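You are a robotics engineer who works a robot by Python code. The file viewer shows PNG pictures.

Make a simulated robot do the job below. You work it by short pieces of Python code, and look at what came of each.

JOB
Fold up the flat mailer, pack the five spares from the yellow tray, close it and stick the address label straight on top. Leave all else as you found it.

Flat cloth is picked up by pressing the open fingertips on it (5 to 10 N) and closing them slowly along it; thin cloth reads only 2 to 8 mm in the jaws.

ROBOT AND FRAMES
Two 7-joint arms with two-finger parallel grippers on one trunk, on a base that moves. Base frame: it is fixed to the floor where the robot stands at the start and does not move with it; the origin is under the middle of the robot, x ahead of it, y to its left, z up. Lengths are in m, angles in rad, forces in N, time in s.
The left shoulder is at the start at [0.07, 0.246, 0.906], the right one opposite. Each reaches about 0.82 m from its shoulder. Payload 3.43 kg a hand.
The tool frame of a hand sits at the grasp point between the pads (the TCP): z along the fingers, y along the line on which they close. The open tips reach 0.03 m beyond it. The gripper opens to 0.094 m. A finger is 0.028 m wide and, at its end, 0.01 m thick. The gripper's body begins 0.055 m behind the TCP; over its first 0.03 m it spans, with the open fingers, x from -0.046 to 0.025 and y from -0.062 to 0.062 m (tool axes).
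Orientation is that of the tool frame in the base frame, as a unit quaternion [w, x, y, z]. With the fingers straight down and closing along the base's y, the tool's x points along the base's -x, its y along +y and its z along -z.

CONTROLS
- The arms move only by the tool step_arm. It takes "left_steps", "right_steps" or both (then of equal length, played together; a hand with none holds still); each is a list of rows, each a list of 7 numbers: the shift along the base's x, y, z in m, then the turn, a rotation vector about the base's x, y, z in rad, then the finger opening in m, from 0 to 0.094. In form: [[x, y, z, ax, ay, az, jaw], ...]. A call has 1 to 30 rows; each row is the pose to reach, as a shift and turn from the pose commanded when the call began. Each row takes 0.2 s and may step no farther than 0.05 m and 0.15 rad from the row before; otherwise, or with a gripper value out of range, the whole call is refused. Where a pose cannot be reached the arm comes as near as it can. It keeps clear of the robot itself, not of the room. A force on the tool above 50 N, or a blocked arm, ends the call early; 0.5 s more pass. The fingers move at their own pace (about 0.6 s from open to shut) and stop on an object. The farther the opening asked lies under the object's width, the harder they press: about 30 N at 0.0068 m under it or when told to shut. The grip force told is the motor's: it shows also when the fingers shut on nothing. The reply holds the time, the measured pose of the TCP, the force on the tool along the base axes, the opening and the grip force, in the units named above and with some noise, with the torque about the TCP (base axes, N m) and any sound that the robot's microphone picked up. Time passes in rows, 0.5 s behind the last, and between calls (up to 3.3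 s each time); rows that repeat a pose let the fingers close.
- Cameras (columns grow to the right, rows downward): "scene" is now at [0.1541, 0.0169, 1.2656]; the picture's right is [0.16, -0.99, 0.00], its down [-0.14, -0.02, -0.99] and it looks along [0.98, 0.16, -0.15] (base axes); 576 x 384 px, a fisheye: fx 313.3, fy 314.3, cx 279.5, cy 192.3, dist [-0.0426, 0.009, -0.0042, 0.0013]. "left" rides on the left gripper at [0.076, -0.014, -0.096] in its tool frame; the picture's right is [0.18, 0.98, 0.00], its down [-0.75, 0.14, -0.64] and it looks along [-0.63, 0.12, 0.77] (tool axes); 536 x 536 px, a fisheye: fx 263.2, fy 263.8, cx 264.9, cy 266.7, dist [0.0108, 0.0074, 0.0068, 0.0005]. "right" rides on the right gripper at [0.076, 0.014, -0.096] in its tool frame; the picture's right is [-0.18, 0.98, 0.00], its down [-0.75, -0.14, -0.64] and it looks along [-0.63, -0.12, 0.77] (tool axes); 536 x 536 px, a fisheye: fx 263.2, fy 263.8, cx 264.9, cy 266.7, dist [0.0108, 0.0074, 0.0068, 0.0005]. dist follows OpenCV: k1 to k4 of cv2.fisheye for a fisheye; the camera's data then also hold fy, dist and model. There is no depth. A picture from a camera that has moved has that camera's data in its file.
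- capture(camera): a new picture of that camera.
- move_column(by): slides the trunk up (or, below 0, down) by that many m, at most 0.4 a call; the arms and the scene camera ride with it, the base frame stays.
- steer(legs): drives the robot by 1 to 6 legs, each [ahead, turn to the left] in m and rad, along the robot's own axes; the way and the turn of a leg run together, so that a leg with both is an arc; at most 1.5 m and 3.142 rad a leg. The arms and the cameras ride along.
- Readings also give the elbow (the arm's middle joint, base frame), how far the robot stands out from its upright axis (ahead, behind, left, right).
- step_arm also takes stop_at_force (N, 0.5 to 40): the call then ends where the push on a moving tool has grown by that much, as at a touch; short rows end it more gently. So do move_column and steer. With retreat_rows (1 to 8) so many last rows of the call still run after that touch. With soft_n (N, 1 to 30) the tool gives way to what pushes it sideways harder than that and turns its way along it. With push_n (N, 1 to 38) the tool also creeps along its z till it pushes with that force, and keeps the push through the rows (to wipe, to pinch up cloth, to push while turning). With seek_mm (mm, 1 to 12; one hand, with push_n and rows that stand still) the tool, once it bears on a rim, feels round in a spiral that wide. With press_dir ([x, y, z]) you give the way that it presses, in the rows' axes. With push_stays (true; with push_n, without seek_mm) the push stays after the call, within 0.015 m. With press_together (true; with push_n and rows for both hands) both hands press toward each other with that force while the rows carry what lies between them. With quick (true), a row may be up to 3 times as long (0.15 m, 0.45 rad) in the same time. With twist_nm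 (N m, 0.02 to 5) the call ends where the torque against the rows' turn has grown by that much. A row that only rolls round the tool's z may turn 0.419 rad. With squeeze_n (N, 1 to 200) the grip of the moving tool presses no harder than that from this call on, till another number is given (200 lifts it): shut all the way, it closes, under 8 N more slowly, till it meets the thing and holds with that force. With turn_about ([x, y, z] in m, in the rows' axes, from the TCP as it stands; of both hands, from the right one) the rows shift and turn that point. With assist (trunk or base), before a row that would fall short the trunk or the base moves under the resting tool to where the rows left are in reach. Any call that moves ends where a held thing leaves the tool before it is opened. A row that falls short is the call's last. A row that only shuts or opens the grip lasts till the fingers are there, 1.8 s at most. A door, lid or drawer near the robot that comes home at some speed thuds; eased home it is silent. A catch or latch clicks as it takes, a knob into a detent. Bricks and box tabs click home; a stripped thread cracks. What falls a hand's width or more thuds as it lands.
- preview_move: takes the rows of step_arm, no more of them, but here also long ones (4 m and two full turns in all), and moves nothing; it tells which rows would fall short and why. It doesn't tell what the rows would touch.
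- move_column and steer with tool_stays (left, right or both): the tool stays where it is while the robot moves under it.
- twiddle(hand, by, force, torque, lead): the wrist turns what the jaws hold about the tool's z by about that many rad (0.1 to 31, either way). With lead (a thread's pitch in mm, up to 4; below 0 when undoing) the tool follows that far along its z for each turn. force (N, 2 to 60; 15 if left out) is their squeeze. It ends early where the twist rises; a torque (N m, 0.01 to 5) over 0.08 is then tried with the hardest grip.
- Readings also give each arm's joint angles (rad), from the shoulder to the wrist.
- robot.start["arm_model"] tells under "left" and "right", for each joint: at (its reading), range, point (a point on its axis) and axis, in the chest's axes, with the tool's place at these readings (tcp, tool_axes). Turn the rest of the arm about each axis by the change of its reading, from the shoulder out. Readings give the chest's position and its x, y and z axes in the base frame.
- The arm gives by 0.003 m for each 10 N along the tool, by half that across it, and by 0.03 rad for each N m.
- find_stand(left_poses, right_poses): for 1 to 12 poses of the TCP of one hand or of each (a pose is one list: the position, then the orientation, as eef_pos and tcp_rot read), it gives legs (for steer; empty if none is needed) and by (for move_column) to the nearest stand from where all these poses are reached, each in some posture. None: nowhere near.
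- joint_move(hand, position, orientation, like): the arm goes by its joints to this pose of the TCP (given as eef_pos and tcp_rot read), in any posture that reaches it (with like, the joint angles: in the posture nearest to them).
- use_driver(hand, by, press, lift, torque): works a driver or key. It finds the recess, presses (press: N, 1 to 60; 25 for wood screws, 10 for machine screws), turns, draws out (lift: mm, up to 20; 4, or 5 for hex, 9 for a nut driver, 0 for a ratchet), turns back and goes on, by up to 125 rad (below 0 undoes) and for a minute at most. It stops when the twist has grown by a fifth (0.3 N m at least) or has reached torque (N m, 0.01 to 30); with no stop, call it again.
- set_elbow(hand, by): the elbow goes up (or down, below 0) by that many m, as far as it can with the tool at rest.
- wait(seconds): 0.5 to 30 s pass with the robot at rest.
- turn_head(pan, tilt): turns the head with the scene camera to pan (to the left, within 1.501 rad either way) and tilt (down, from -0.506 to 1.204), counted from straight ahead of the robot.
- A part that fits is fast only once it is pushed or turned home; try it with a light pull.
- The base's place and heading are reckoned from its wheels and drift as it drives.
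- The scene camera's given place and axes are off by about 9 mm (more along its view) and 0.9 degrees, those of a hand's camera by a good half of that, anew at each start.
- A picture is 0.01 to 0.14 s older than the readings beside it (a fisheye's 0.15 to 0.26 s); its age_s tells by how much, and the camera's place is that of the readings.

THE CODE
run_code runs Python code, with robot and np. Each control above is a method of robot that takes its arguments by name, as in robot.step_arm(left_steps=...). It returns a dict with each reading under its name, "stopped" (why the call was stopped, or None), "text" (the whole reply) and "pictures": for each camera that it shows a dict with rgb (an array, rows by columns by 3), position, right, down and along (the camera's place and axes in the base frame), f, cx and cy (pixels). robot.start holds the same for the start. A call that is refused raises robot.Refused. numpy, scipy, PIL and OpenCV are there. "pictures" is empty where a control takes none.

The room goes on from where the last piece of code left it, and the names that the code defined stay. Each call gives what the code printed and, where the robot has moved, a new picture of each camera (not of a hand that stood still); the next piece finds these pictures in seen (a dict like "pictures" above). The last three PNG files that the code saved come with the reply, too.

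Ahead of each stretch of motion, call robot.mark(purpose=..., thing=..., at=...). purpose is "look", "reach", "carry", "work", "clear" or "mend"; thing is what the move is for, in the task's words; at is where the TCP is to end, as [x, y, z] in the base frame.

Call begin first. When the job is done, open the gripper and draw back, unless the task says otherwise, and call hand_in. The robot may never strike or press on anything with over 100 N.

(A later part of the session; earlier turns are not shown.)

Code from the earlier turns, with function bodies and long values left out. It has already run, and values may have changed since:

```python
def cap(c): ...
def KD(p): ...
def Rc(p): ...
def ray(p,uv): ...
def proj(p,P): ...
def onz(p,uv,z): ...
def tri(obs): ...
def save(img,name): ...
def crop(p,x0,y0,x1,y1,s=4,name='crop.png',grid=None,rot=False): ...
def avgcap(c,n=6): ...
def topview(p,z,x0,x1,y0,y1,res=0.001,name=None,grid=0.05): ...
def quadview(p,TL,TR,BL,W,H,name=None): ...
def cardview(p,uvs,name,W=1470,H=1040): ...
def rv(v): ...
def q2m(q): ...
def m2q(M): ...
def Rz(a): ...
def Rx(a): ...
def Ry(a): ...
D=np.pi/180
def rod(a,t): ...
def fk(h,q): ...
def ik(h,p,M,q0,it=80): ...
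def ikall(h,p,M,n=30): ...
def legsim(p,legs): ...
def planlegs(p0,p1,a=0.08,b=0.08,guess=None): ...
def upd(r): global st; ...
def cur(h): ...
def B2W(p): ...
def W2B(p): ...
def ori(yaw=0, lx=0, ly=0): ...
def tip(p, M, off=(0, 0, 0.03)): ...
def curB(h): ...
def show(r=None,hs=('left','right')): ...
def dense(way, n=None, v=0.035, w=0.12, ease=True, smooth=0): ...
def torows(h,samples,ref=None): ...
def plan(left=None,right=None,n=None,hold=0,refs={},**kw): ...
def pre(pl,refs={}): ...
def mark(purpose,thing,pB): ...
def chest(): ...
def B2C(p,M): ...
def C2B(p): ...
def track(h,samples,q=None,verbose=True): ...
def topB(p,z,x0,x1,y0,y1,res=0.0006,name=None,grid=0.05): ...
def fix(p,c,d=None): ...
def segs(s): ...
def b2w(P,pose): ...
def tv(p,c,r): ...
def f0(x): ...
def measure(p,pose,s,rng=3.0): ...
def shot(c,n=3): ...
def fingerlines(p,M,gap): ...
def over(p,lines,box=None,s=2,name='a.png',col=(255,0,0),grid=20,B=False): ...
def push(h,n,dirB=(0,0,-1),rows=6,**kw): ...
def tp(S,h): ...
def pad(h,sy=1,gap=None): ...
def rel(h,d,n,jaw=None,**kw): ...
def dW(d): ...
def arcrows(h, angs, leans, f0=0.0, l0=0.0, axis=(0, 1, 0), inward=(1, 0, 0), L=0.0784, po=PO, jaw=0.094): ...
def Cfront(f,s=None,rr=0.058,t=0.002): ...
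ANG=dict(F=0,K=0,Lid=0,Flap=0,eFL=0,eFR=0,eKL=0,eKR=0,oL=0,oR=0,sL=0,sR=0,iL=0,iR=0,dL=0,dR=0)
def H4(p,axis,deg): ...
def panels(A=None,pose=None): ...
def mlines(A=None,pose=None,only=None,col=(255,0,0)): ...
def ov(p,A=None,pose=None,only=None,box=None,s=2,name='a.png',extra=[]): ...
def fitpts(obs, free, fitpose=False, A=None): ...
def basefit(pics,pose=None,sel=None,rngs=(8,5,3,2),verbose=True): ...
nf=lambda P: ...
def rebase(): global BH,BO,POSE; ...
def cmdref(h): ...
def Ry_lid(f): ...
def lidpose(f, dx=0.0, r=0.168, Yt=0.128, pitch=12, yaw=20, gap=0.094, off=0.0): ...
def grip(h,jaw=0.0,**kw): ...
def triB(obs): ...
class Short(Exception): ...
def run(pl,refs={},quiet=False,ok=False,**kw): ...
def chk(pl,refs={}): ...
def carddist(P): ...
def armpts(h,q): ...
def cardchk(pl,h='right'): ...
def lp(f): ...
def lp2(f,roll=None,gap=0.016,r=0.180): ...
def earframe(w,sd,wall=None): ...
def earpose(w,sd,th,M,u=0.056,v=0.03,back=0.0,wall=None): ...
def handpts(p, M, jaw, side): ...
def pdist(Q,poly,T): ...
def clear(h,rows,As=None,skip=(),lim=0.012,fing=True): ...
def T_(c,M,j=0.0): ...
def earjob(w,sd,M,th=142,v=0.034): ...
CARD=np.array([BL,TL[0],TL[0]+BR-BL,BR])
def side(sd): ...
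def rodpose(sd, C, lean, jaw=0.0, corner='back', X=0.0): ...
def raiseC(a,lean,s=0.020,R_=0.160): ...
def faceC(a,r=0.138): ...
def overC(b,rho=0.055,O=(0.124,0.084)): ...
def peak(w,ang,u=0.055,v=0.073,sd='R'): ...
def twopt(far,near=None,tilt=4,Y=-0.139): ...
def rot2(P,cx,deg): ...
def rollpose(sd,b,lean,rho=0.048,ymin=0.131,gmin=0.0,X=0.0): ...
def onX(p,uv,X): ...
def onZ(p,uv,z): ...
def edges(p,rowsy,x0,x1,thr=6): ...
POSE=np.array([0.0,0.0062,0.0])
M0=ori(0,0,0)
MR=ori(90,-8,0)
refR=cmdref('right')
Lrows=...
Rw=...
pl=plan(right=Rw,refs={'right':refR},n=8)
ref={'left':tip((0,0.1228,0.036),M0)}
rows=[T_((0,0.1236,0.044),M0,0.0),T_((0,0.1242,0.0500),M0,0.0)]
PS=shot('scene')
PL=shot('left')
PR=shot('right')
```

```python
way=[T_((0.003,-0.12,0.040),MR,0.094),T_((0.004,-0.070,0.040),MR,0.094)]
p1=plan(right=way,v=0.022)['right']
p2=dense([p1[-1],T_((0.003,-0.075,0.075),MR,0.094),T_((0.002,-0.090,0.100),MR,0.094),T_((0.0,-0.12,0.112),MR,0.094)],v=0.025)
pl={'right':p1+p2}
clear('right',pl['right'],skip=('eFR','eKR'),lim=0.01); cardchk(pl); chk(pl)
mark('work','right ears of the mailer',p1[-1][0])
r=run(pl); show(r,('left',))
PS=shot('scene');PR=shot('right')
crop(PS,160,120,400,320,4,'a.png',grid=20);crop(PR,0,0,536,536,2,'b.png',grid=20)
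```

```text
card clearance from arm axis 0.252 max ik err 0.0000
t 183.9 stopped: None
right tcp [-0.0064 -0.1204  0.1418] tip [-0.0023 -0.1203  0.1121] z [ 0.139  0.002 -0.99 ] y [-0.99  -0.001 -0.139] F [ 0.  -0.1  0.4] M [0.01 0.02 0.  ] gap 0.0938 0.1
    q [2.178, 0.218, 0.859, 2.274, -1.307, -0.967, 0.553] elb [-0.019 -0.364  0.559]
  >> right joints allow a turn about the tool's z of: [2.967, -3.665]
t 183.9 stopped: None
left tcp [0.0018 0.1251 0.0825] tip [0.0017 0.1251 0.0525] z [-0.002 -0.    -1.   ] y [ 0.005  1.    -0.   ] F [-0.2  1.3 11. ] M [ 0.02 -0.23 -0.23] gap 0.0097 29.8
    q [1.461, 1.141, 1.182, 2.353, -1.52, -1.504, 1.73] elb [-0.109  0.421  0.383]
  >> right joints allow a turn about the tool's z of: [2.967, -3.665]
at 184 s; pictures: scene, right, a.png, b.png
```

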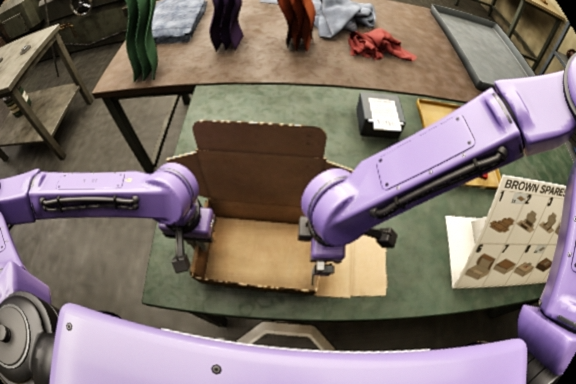

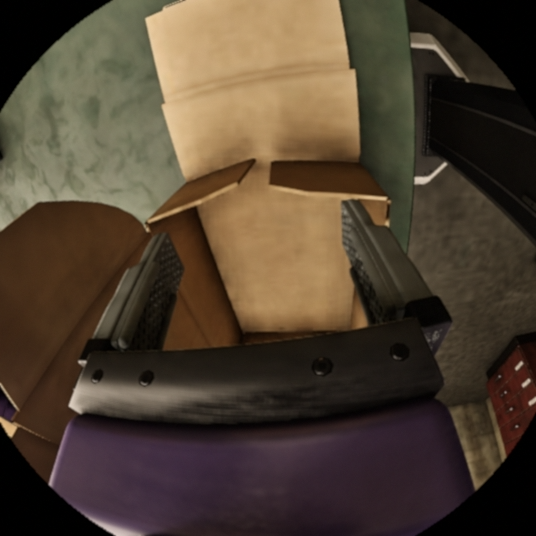

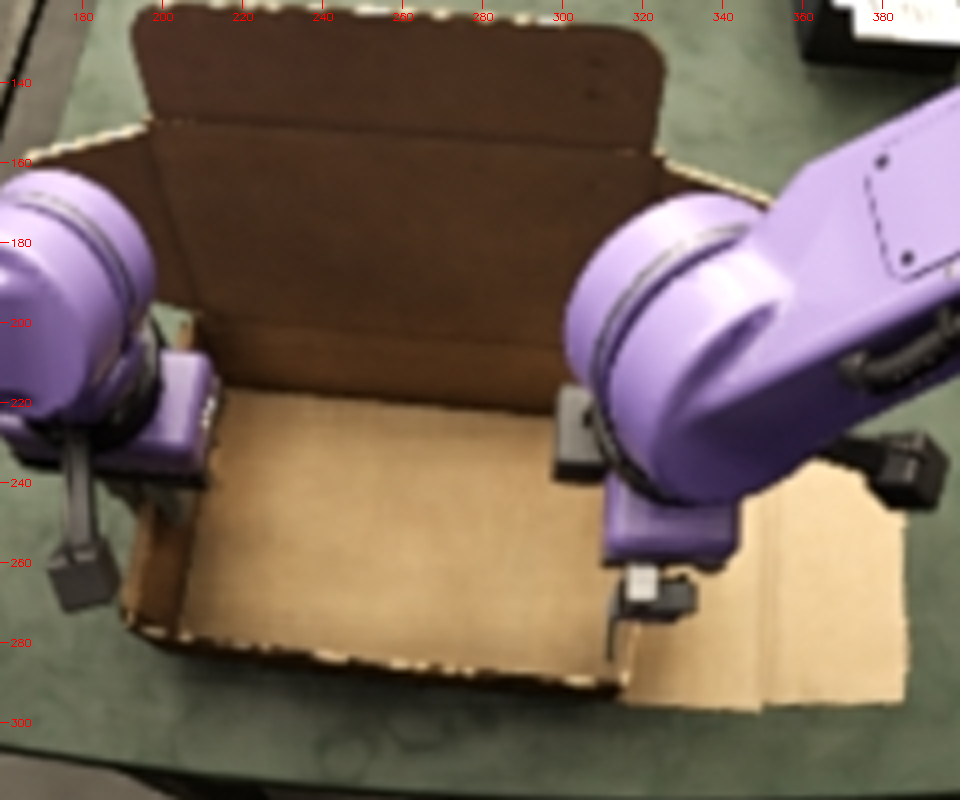

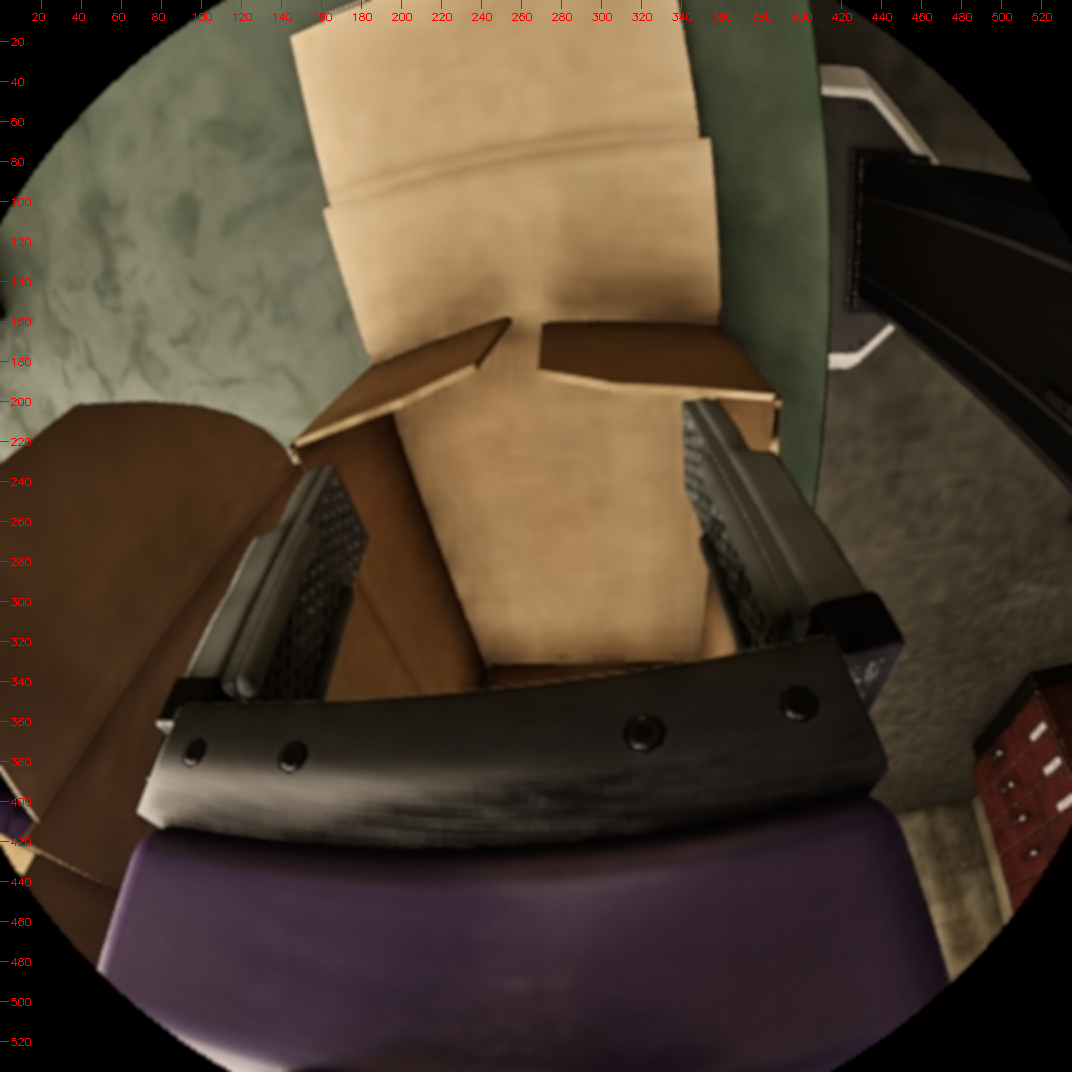

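```python
obs=[(PR,'oR',1,(354,68)),(PR,'oR',2,(161,103)),(PR,'oR',0,(359,162)),(PR,'eKR',1,(254,158)),(PR,'eKR',2,(237,183)),(PR,'eKR',3,(200,201)),(PR,'eKR',4,(146,222)),
 (PR,'eFR',1,(271,161)),(PR,'eFR',2,(269,184)),(PR,'eFR',3,(305,191)),(PR,'eFR',4,(387,198))]
x=fitpts(obs,['F','K','eFR','eKR'],fitpose=True)
A=dict(zip(['F','K','eFR','eKR'],x[:4])); ps=POSE+x[4:]*[.001,.001,D]
ov(PR,A,ps,s=2,name='b.png'); ov(PS,A,ps,box=(160,110,400,320),s=4)
```

```text
{'F': np.float64(85.4), 'K': np.float64(85.1), 'eFR': np.float64(81.0), 'eKR': np.float64(78.2)} [ 6.4688  2.7753 -1.0409] res [-0.1  0.8  0.5  0.2  0.1 -3.3  3.1 -1.3  0.1 -0.1 -0.5  0.3 -0.6  0.7
 -1.8 -1.9 -2.5  0.4  1.3  1.7  0.6  1.6]
at 184 s; pictures: b.png, a.png
```

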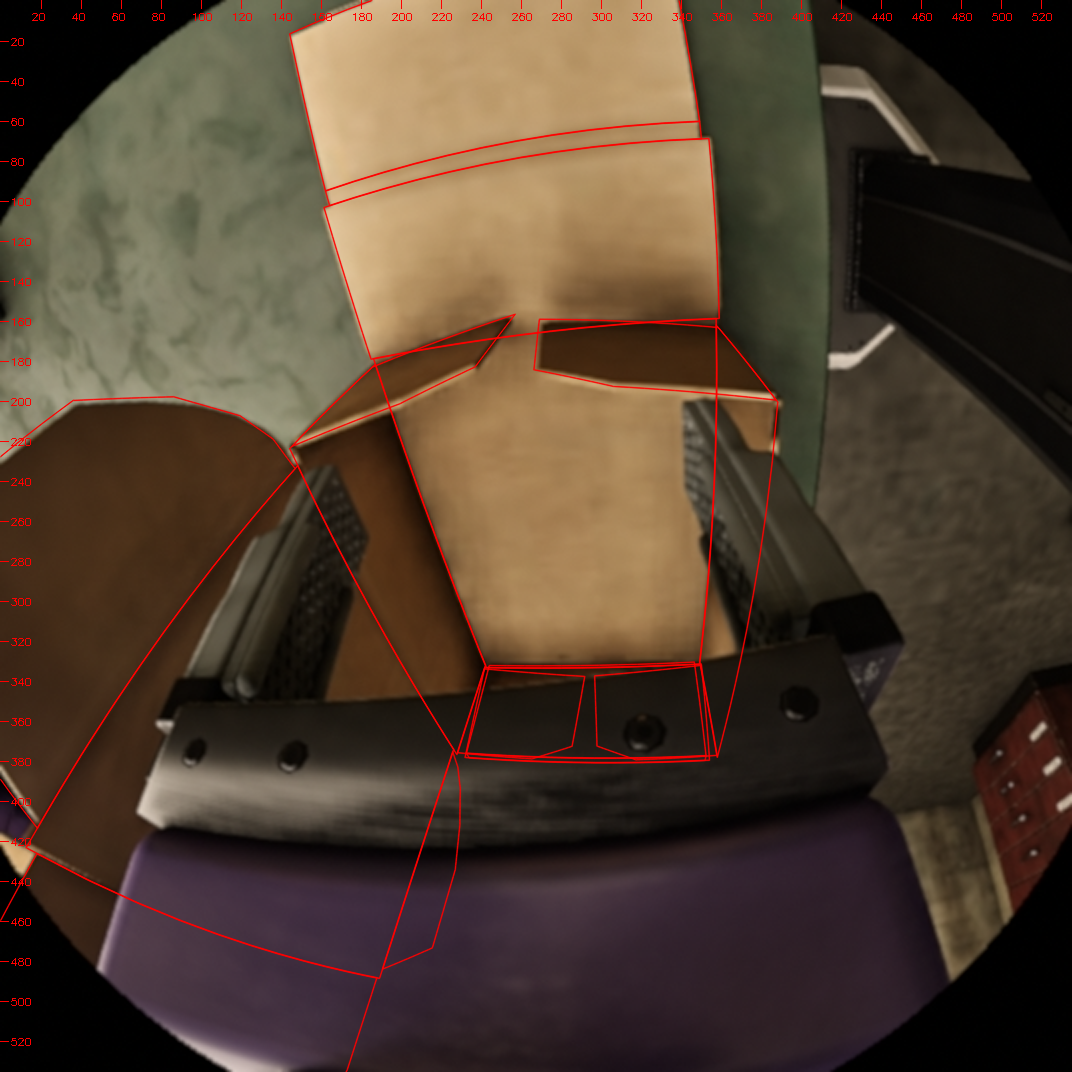

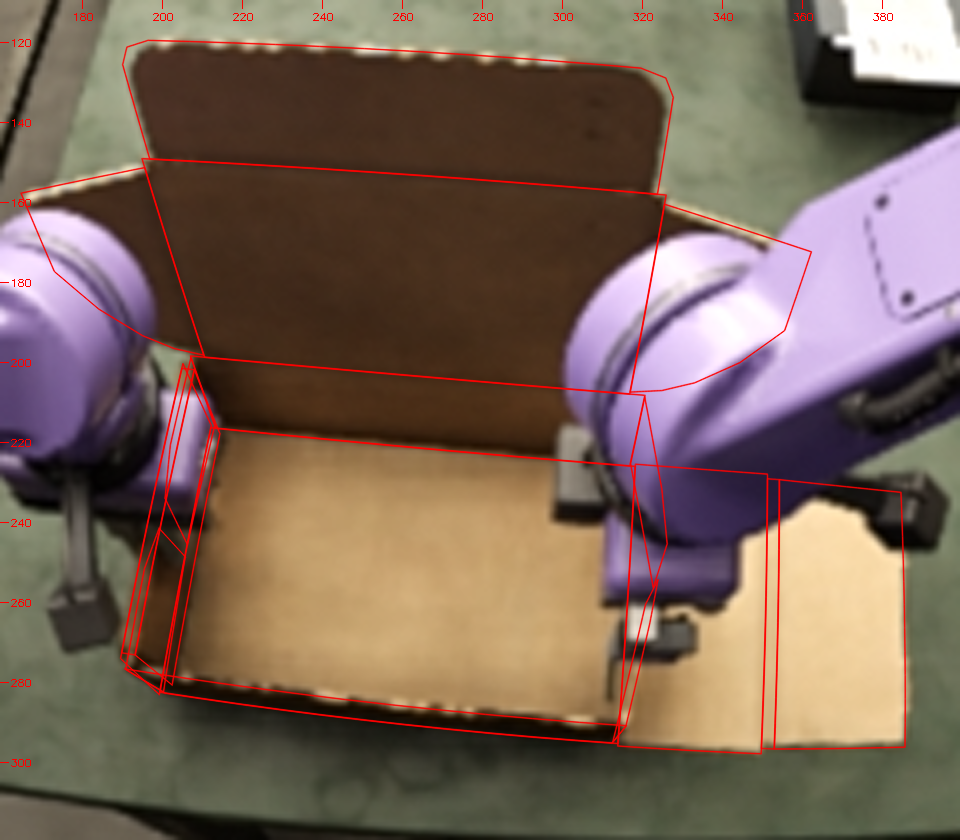

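```python
ANG.update(A)
DY=0.09
pL,ML=curB('left'); pLc=tip((0.0018,0.1248,0.050),M0)[0]   # commanded
def Lpose(dy,roll,lift=0.0):
    piv=np.array([0,0.1305,0.0]); Rm=Rx(-roll*D); p0=tip((0.0018,0.1250,0.0528),M0)[0]
    return (piv+Rm@(p0-piv)+np.array([0,dy,lift]),Rm@M0,0.0)
off=np.array([0.0088,DY+0.0027,0])
def sh(t,o=off): return (t[0]+o,t[1],t[2])
Rend=sh(rodpose('R',raiseC(15,46),46))
print('tip end',Rend[0]+Rend[1][:,2]*.03)
tE=Rend[0]+Rend[1][:,2]*.03
Rw=[T_((0.0,-0.19,0.115),ori(50,-4,-18),0.04),T_((0.006,-0.225,0.085),ori(15,0,-36),0.0),T_(tE+[0,-0.042,0.022],ori(0,0,-45),0.0),T_(tE+[0,-0.028,0.004],ori(0,0,-46),0.0),Rend]
refL={'left':(pLc,M0)}
pl=plan(right=Rw,v=0.022,w=0.13); n=len(pl['right'])
lw=dense([(pLc,M0,0.0),Lpose(0.002,2,0.003),Lpose(DY-0.01,7,0.003),Lpose(DY,8,0.0)],n-5,v=0.02,w=0.02)
pl['left']=lw+[lw[-1]]*5
print(n); cardchk(pl); track('right',pl['right']); chk(pl,refL)
def boxpose(t):
    Rm=t[1]@M0.T; roll=np.arctan2(Rm[2,1],Rm[1,1]); p0=tip((0.0018,0.1250,0.0528),M0)[0]
    c=t[0]+Rm@(np.array([0.0088,0.0027,0])-p0); return np.array([c[0],c[1],0,c[2],roll,0])
_P=POSE.copy()
for i,(a,b) in enumerate(zip(pl['right'],pl['left'])):
    POSE=boxpose(b); Q,nf=handpts(*a,'right'); pn=panels()
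    print(i,(a[0]+a[1][:,2]*.03).round(3),min((pdist(Q,*v).min().round(3),k) for k,v in pn.items()),Q[:,2].min().round(3),'card',carddist(np.array([B2W(q) for q in Q])).round(3))
POSE=_P
```

```text
tip end [ 0.0088 -0.1803  0.0203]
18
card clearance from arm axis 0.088 max ik err 0.0001
right 0 [ 2.18  0.26  0.84  2.3  -1.32 -0.94  0.58] err 0.0000 elb [-0.02 -0.38  0.56]
right 3 [ 2.2   0.51  0.72  2.38 -1.41 -0.8   0.7 ] err 0.0000 elb [-0.04 -0.45  0.55]
right 6 [ 2.24  0.79  0.58  2.44 -1.47 -0.69  0.77] err 0.0000 elb [-0.09 -0.52  0.53]
right 9 [ 2.18  1.    0.49  2.37 -1.29 -0.61  0.63] err 0.0000 elb [-0.12 -0.56  0.49]
right 12 [ 2.05  1.18  0.49  2.28 -1.04 -0.57  0.47] err 0.0000 elb [-0.15 -0.58  0.44]
right 15 [ 1.66  1.14  0.69  2.11 -0.73 -0.43  0.18] err 0.0000 elb [-0.13 -0.58  0.4 ]
right 17 [ 1.63  1.03  0.7   2.1  -0.75 -0.32  0.21] err 0.0000 elb [-0.1  -0.56  0.4 ]
0 [-0.002 -0.126  0.112] (np.float64(0.027), 'eFR') 0.105 card 0.242
1 [-0.002 -0.137  0.112] (np.float64(0.025), 'eFR') 0.107 card 0.229
2 [-0.002 -0.148  0.113] (np.float64(0.023), 'eFR') 0.108 card 0.217
3 [-0.002 -0.158  0.113] (np.float64(0.026), 'eFR') 0.11 card 0.208
4 [-0.001 -0.169  0.114] (np.float64(0.04), 'eFR') 0.109 card 0.2
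5 [-0.001 -0.18   0.114] (np.float64(0.059), 'eFR') 0.108 card 0.194
6 [ 0.    -0.19   0.115] (np.float64(0.072), 'iR') 0.106 card 0.176
7 [ 0.001 -0.197  0.109] (np.float64(0.059), 'iR') 0.099 card 0.161
8 [ 0.002 -0.203  0.104] (np.float64(0.047), 'iR') 0.093 card 0.144
9 [ 0.003 -0.209  0.098] (np.float64(0.041), 'iR') 0.087 card 0.124
10 [ 0.004 -0.215  0.093] (np.float64(0.039), 'iR') 0.083 card 0.104
11 [ 0.005 -0.221  0.088] (np.float64(0.04), 'iR') 0.079 card 0.087
12 [ 0.006 -0.225  0.078] (np.float64(0.035), 'iR') 0.07 card 0.07
13 [ 0.007 -0.223  0.06 ] (np.float64(0.026), 'iR') 0.053 card 0.054
14 [ 0.009 -0.222  0.043] (np.float64(0.027), 'iR') 0.036 card 0.04
15 [ 0.009 -0.21   0.027] (np.float64(0.028), 'iR') 0.02 card 0.046
16 [ 0.009 -0.191  0.022] (np.float64(0.013), 'iR') 0.015 card 0.063
17 [ 0.009 -0.18   0.02 ] (np.float64(0.006), 'iR') 0.013 card 0.073
at 184 s; pictures: scene
```

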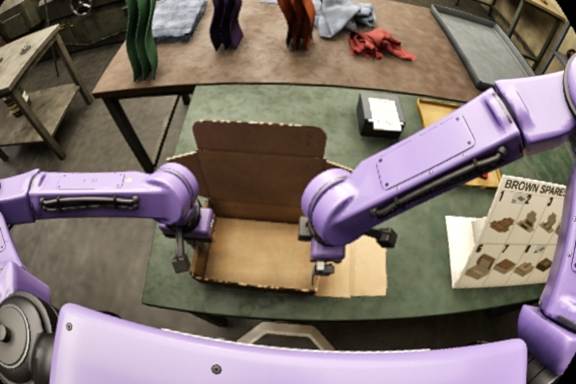

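```python
print(CARD,[W2B(c).round(3) for c in CARD])
over(PS,[(CARD[i],CARD[(i+1)%4]) for i in range(4)],(400,150,576,330),5,'a.png')
print(onZ(PS,(446,216),0),onZ(PS,(452,287),0))
Rend=sh(rodpose('R',raiseC(15,43),43)); tE=Rend[0]+Rend[1][:,2]*.03
Rw=[T_((0.0,-0.18,0.118),ori(50,-4,-16),0.04),T_((0.005,-0.208,0.088),ori(15,-3,-32),0.0),T_(tE+[0,-0.030,0.026],ori(0,-2,-40),0.0),T_(tE+[0,-0.018,0.005],ori(0,0,-42),0.0),Rend]
pl=plan(right=Rw,v=0.02,w=0.13); n=len(pl['right'])
lw=dense([(pLc,M0,0.0),Lpose(0.002,2,0.003),Lpose(DY-0.01,7,0.003),Lpose(DY,8,0.0)],n-6,v=0.02,w=0.02)
pl['left']=lw+[lw[-1]]*6
print(n); cardchk(pl); chk(pl,refL)
for i,(a,b) in enumerate(zip(pl['right'],pl['left'])):
    POSE=boxpose(b); Q,nf=handpts(*a,'right'); pn=panels()
    if i>8: print(i,(a[0]+a[1][:,2]*.03).round(3),min((pdist(Q,*v).min().round(3),k) for k,v in pn.items()),Q[:,2].min().round(3),'card',carddist(np.array([B2W(q) for q in Q])).round(3))
POSE=_P
```

```text
[[ 0.5209 -0.1283  0.8006]
 [ 0.669  -0.1585  1.066 ]
 [ 0.5762 -0.5706  1.066 ]
 [ 0.4281 -0.5403  0.8006]] [array([-0.06 , -0.458,  0.   ]), array([ 0.091, -0.46 ,  0.265]), array([ 0.079, -0.882,  0.265]), array([-0.072, -0.881,  0.   ])]
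[ 0.132  -0.4665  0.    ] [-0.0575 -0.4598  0.    ]
17
card clearance from arm axis 0.105 max ik err 0.0001
9 [ 0.003 -0.198  0.099] (np.float64(0.038), 'iR') 0.089 card 0.141
10 [ 0.004 -0.203  0.093] (np.float64(0.035), 'iR') 0.084 card 0.125
11 [ 0.005 -0.208  0.087] (np.float64(0.032), 'iR') 0.08 card 0.11
12 [ 0.007 -0.209  0.069] (np.float64(0.019), 'iR') 0.062 card 0.09
13 [ 0.008 -0.211  0.052] (np.float64(0.013), 'iR') 0.045 card 0.071
14 [ 0.009 -0.205  0.035] (np.float64(0.018), 'iR') 0.028 card 0.067
15 [ 0.009 -0.191  0.023] (np.float64(0.011), 'iR') 0.016 card 0.074
16 [ 0.009 -0.181  0.02 ] (np.float64(0.006), 'iR') 0.013 card 0.08
at 184 s; pictures: scene, a.png
```

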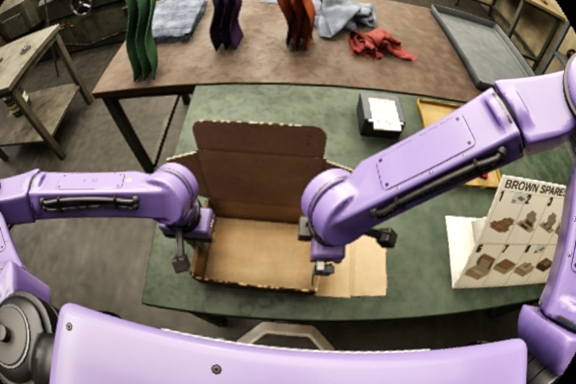

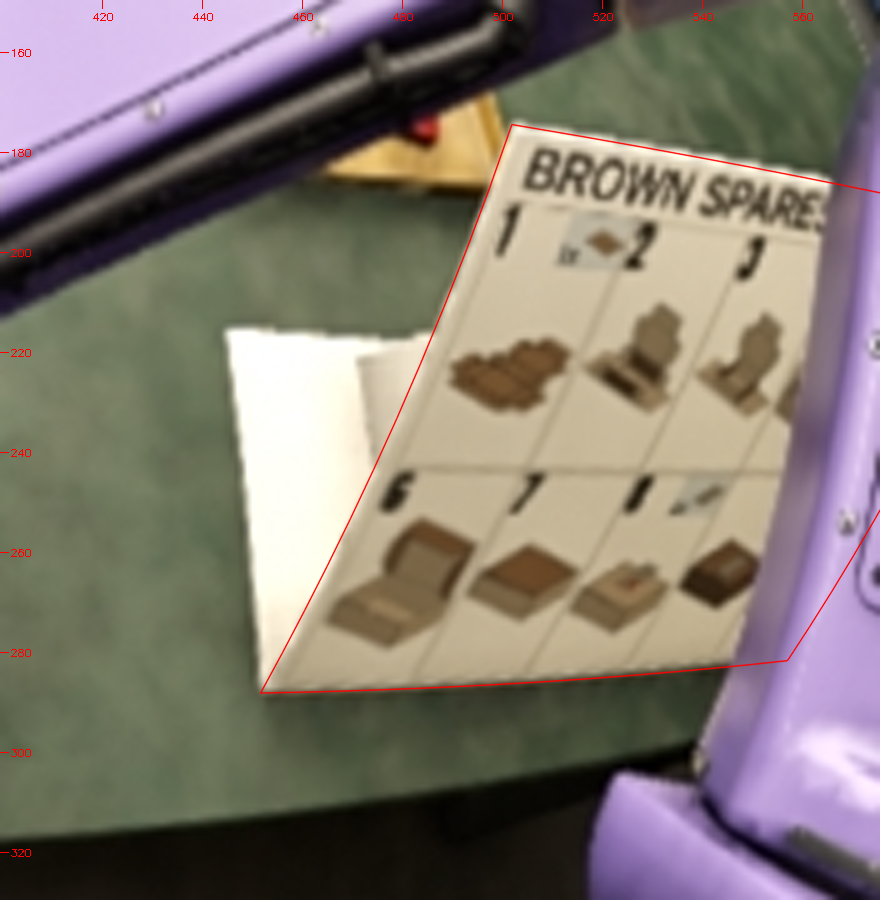

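```python
mark('reach','right side wall of the mailer',Rend[0])
r=run(pl,refL)
PS=shot('scene');PR=shot('right')
ps=boxpose((*curB('left'),0)); print(ps)
ov(PR,None,ps,s=2,name='b.png',only=['base','oR','iR','sR','eFR','eKR']); ov(PS,None,ps,box=(120,110,400,320),s=4)
```

```text
t 187.8 stopped: None
right tcp [ 0.0101 -0.2019  0.0403] tip [ 0.0101 -0.1815  0.0183] z [-0.002  0.68  -0.733] y [0.008 0.733 0.68 ] F [-0.2  0.1  0.9] M [ 0.01  0.01 -0.01] gap 0.0002 23.3
    q [1.648, 1.011, 0.707, 2.114, -0.979, -0.328, 0.466] elb [-0.099 -0.557  0.399]
left tcp [0.0007 0.228  0.0811] tip [0.0007 0.2239 0.0514] z [-0.001 -0.136 -0.991] y [-0.     0.991 -0.136] F [-0.6  0.4  2.4] M [ 0.11  0.05 -0.01] gap 0.0093 29.4
    q [1.482, 1.583, 1.161, 2.325, -1.456, -1.316, 1.154] elb [-0.228  0.464  0.396]
  >> left joints allow a turn about the tool's z of: [4.014, -1.745] | right joints allow a turn about the tool's z of: [4.363, -3.665]
[ 0.0077  0.0955  0.      0.0157 -0.1368  0.    ]
at 188 s; pictures: scene, right, left, b.png, a.png
```

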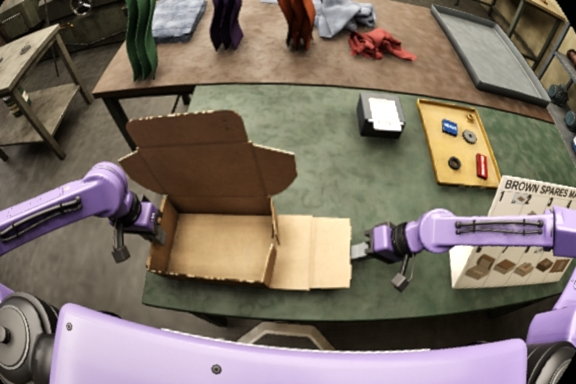

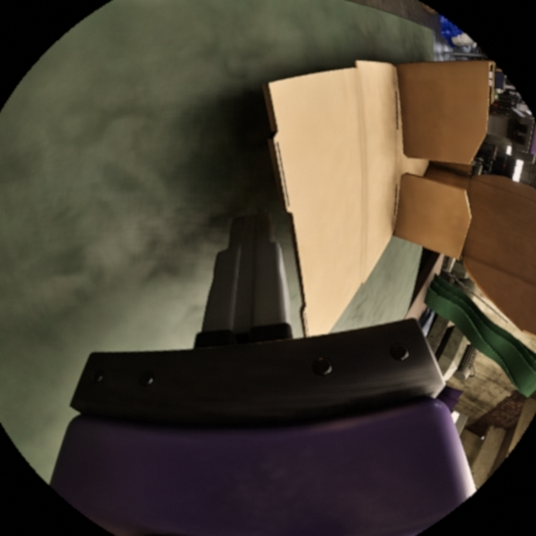

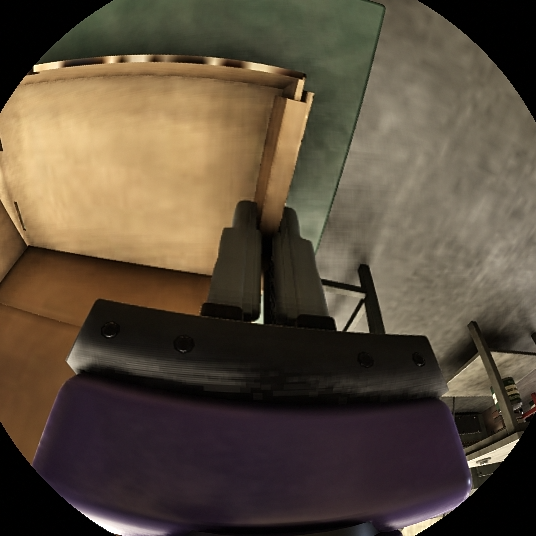

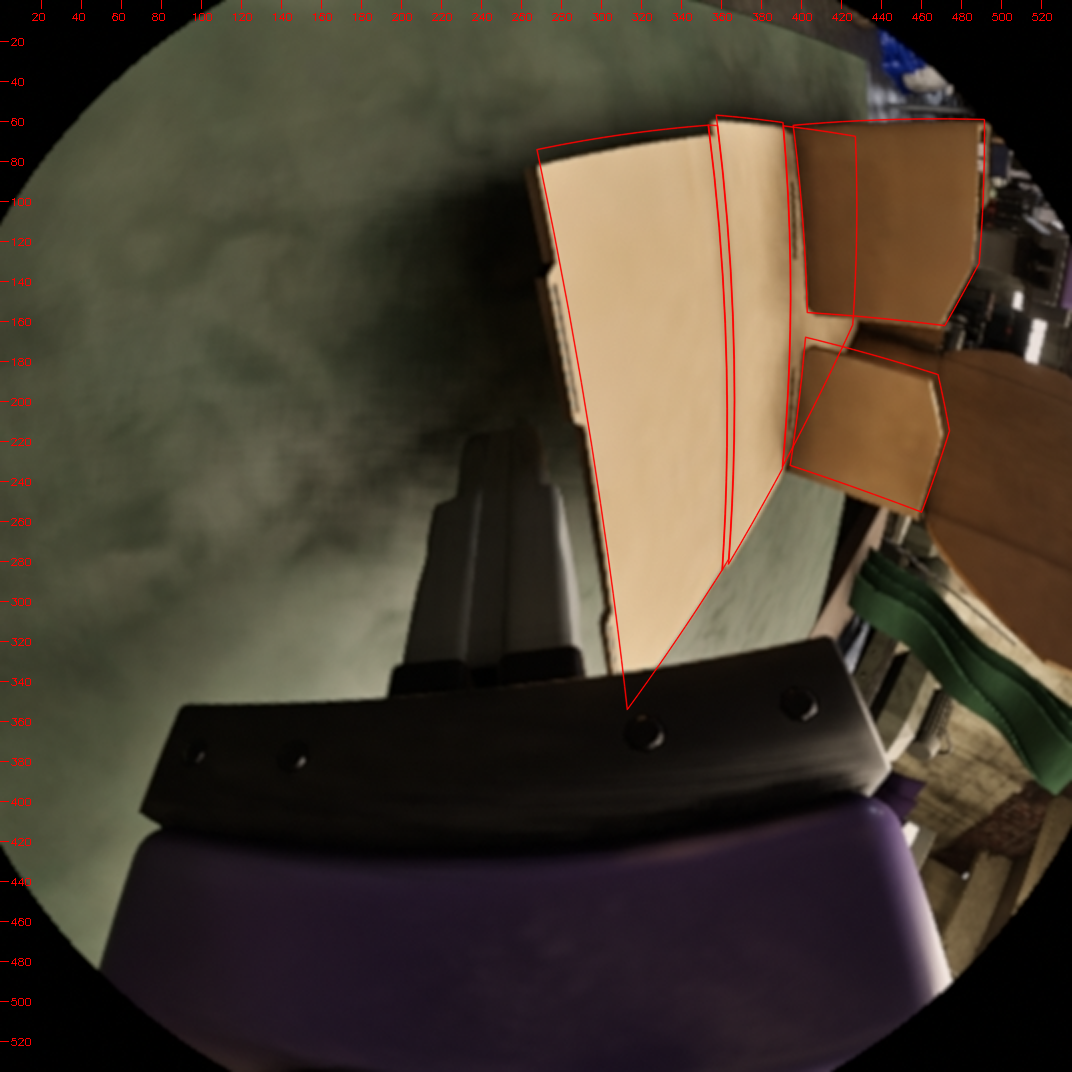

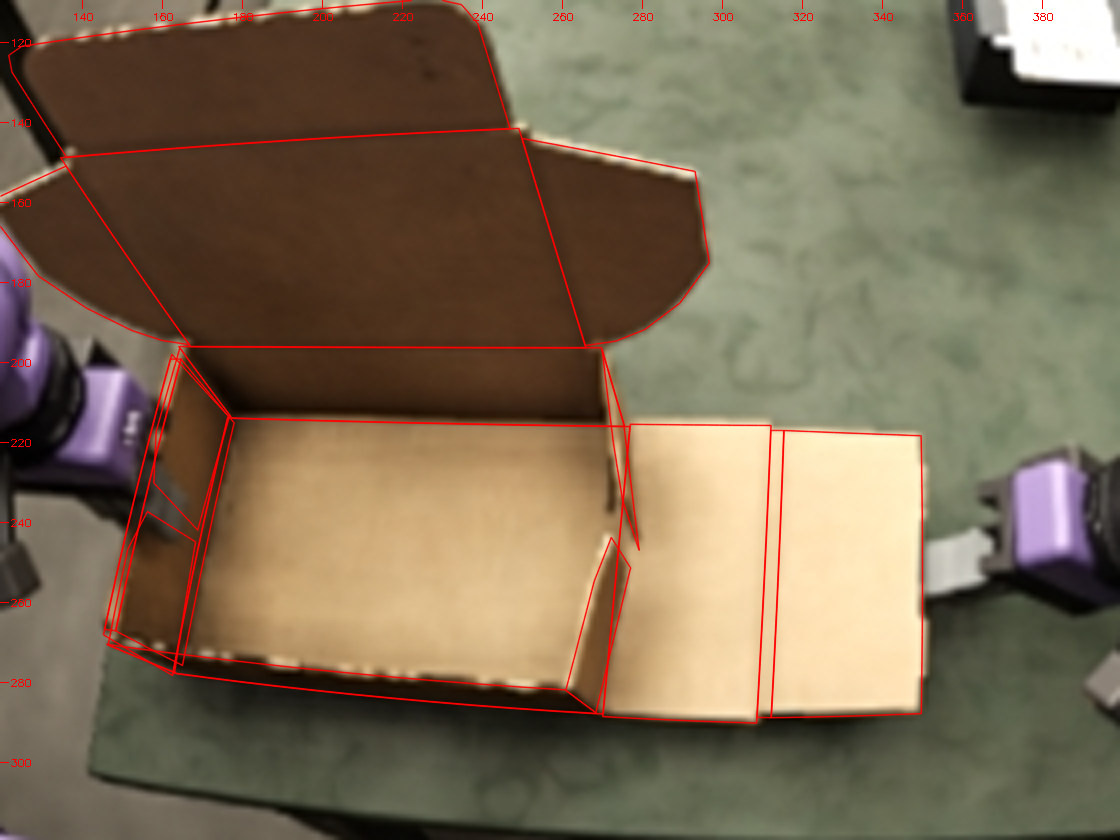

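```python
PSt=shot('scene',8)
cL=Lpose(DY,8,0.0); cL2=Lpose(DY,0,0.0); cL3=Lpose(DY,-1.0,-0.0015)
POSE=np.array([0.0085,0.0935,0]); o_=POSE.copy(); o_[2]=0; rebase()
cL,cL2,cL3=[sh(t,-o_) for t in (cL,cL2,cL3)]
def lagjaw(rows,j0,lag=1.3,tail=True):
    J=np.r_[j0,[t[2] for t in rows]]; out=[(t[0],t[1],float(np.interp(i+1-lag,np.arange(len(J)),J))) for i,t in enumerate(rows)]
    if tail: out[-1]=rows[-1]
    return out
way=[rodpose('R',raiseC(a,l),l) for a,l in ((20,43),(30,42),(40,41),(50,40))]
way+=[rodpose('R',faceC(a,r_),l,j) for a,r_,l,j in ((60,0.142,39,0.015),(70,0.144,38,0.04),(80,0.146,37,0.065),(89,0.146,36,0.085))]
way+=[rollpose('R',b,l,0.058,gmin=0.088) for b,l in ((12,35),(25,34),(40,32),(55,30),(70,28),(85,25))]
pl=plan(right=way,v=0.016,w=0.1); n=len(pl['right']); print(n)
raw=pl['right']; pl['right']=lagjaw(raw,0.0)
lw=dense([cL,cL2,cL3],5); pl['left']=lw+[lw[-1]]*(n-5)
refL={'left':cL[:2]}
cardchk(pl); chk(pl,refL); clear('right',raw,skip=('oR','sR','iR'),lim=0.012,As={'oR':90,'sR':60,'iR':60})
for t in way: print((t[0]+t[1][:,2]*.03).round(3),round(t[2],3))
```

```text
17
card clearance from arm axis 0.111 max ik err 0.0001
row 15 ['fing-eKR 0.007']
row 16 ['fing-eKR 0.005']
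[ 0.    -0.27   0.033] 0.0
[ 0.    -0.259  0.058] 0.0
[ 0.    -0.243  0.081] 0.0
[ 0.    -0.224  0.101] 0.0
[ 0.    -0.212  0.113] 0.015
[ 0.    -0.201  0.118] 0.04
[ 0.    -0.187  0.12 ] 0.065
[ 0.    -0.173  0.117] 0.085
[ 0.    -0.16   0.114] 0.088
[ 0.    -0.147  0.111] 0.088
[ 0.    -0.134  0.105] 0.088
[ 0.    -0.124  0.096] 0.088
[ 0.    -0.107  0.088] 0.088
[ 0.    -0.103  0.075] 0.088
at 188 s; pictures: scene
```

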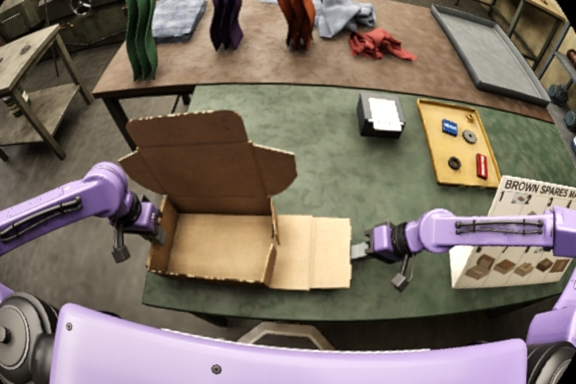

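```python
pl=plan(right=way[:8],v=0.016,w=0.1); n=len(pl['right']); print(n)
raw=pl['right']; pl['right']=lagjaw(raw,0.0); pl['left']=lw+[lw[-1]]*(n-5)
mark('work','right side wall of the mailer',raw[-1][0])
r=run(pl,refL)
PS=shot('scene');PR=shot('right')
A={'oR':88,'eFR':92,'eKR':92}
ov(PR,A,s=2,name='b.png',only=['base','oR','iR','sR','F']); ov(PS,A,box=(120,110,400,320),s=4)
```

```text
11
t 190.4 stopped: None
right tcp [-0.0021 -0.1909  0.141 ] tip [-0.0021 -0.1733  0.1167] z [ 0.     0.587 -0.81 ] y [-0.001  0.81   0.587] F [-0.4 -1.1 -0.4] M [ 0.02 -0.02 -0.03] gap 0.0844 0.1
    q [2.196, 0.405, 0.583, 2.279, -1.091, -0.087, 1.173] elb [-0.042 -0.519  0.55 ]
left tcp [-0.0064  0.1205  0.0826] tip [-0.0064  0.1209  0.0526] z [-0.001  0.014 -1.   ] y [-0.005  1.     0.014] F [0.4 1.5 7. ] M [-0.    0.34 -0.05] gap 0.0092 29.8
    q [1.489, 1.456, 1.15, 2.356, -1.527, -1.477, 1.417] elb [-0.198  0.362  0.394]
  >> left joints allow a turn about the tool's z of: [4.363, -1.571] | right joints allow a turn about the tool's z of: [4.189, -4.538]
at 190 s; pictures: scene, right, left, b.png, a.png
```

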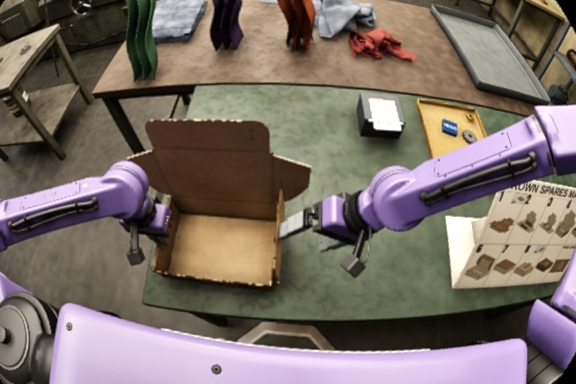

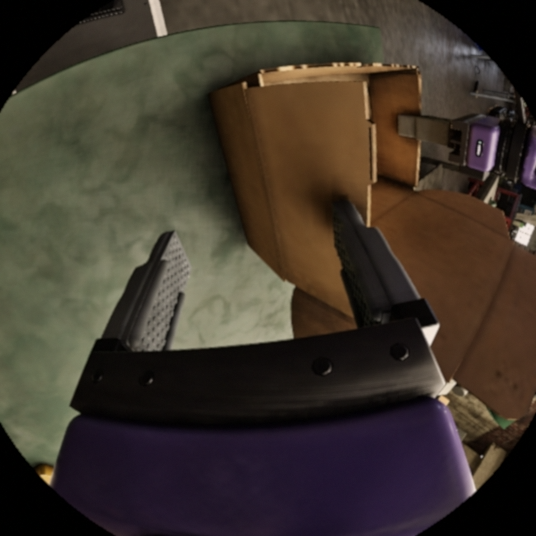

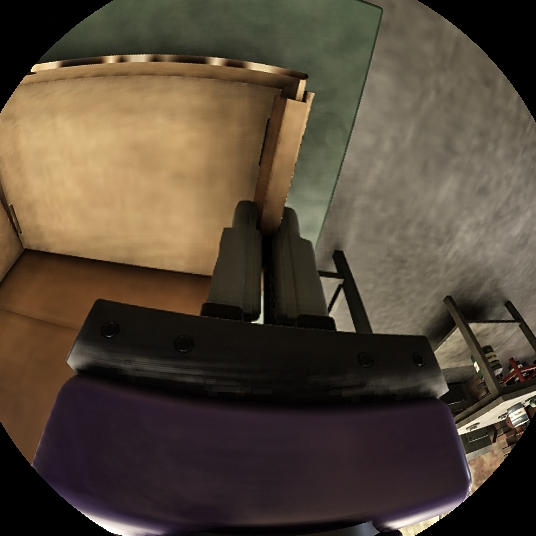

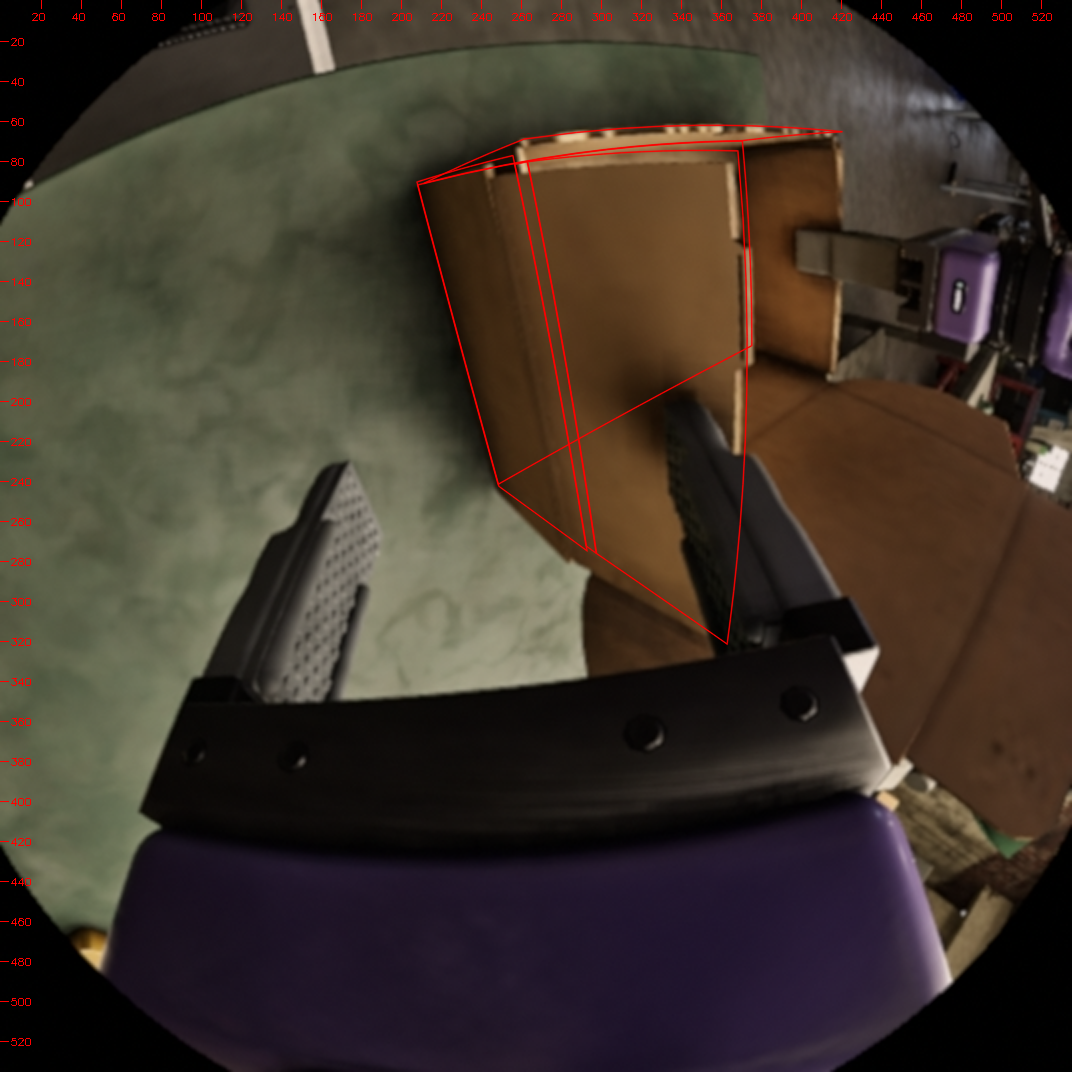

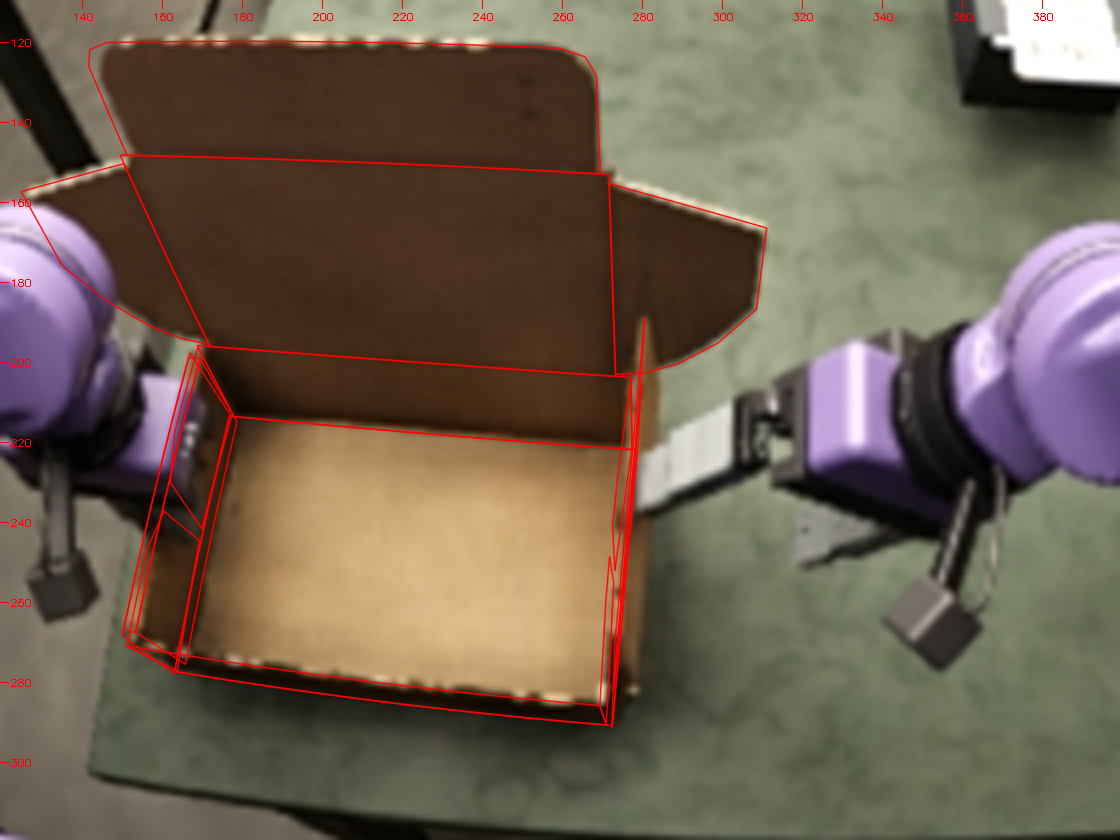

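```python
def up(t,dz,dy=0): return (t[0]+np.array([0,dy,dz]),t[1],t[2])
way2=[rollpose('R',b,l,0.058,gmin=g) for b,l,g in ((12,35,.088),(25,34,.088),(40,32,.088),(55,30,.088),(70,28,.088),(85,25,.088),(100,22,.080),(115,19,.068),(130,15,.054),(142,11,0))]
way2+=[up(rollpose('R',152,8,0.058),0.001),up(rollpose('R',162,4,0.058),0.002),up(rollpose('R',171,1,0.058),0.003)]
pl=plan(right=way2,v=0.014,w=0.09); raw=pl['right'][:-1]+[way2[-1]]
for t in way2: print((t[0]+t[1][:,2]*.03).round(4),round(t[2],3))
fin=[T_((0,-0.1225,0.0275),ori(0,0,1.5),0.010),T_((0,-0.1245,0.0275),ori(0,0,3.5),0.0),T_((0,-0.1258,0.0272),ori(0,0,5),0.0),T_((0,-0.1260,0.027),ori(0,0,5.5),0.0)]
raw=raw+fin; pl['right']=lagjaw(raw,0.085,1.0); print(len(raw))
cardchk(pl); chk(pl); clear('right',raw,skip=('oR','sR','iR','eFR','eKR'),lim=0.008,As={'oR':90,'sR':90,'iR':90})
mark('work','right inner wall of the mailer',raw[-1][0])
r=run(pl); show(r,('left',))
PR=shot('right'); crop(PR,150,30,330,270,4,'a.png',grid=10)
```

```text
[ 0.     -0.1603  0.114 ] 0.088
[ 0.     -0.1473  0.1112] 0.088
[ 0.     -0.1342  0.105 ] 0.088
[ 0.     -0.1236  0.0956] 0.088
[ 0.     -0.1071  0.0884] 0.088
[ 0.     -0.1034  0.0753] 0.088
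[ 0.     -0.0998  0.063 ] 0.08
[ 0.     -0.0985  0.0514] 0.069
[ 0.     -0.102   0.0408] 0.06
[ 0.     -0.106   0.0341] 0.051
[ 0.     -0.11    0.0305] 0.042
[ 0.     -0.1145  0.0282] 0.033
[ 0.     -0.1188  0.027 ] 0.024
17
card clearance from arm axis 0.241 max ik err 0.0002
t 194.2 stopped: None
right tcp [ 0.0007 -0.1184  0.061 ] tip [ 0.0007 -0.1196  0.031 ] z [ 0.002 -0.04  -0.999] y [-0.002  0.999 -0.04 ] F [-0.5  4.4  8.3] M [ 1.63 -0.13  0.04] gap 0.0238 26.2
    q [2.07, -0.309, 0.737, 1.787, -0.846, -0.737, 1.754] elb [-0.026 -0.312  0.519]
  >> right joints allow a turn about the tool's z of: [0.0, -5.236]
t 194.2 stopped: None
left tcp [-0.0066  0.1204  0.0828] tip [-0.0067  0.1208  0.0528] z [-0.003  0.012 -1.   ] y [-0.002  1.     0.012] F [-0.3 -0.6  5.8] M [-0.1  -0.09  0.  ] gap 0.0093 30.1
    q [1.492, 1.457, 1.154, 2.358, -1.517, -1.482, 1.417] elb [-0.202  0.363  0.393]
  >> right joints allow a turn about the tool's z of: [0.0, -5.236]
at 194 s; pictures: scene, right, a.png
```

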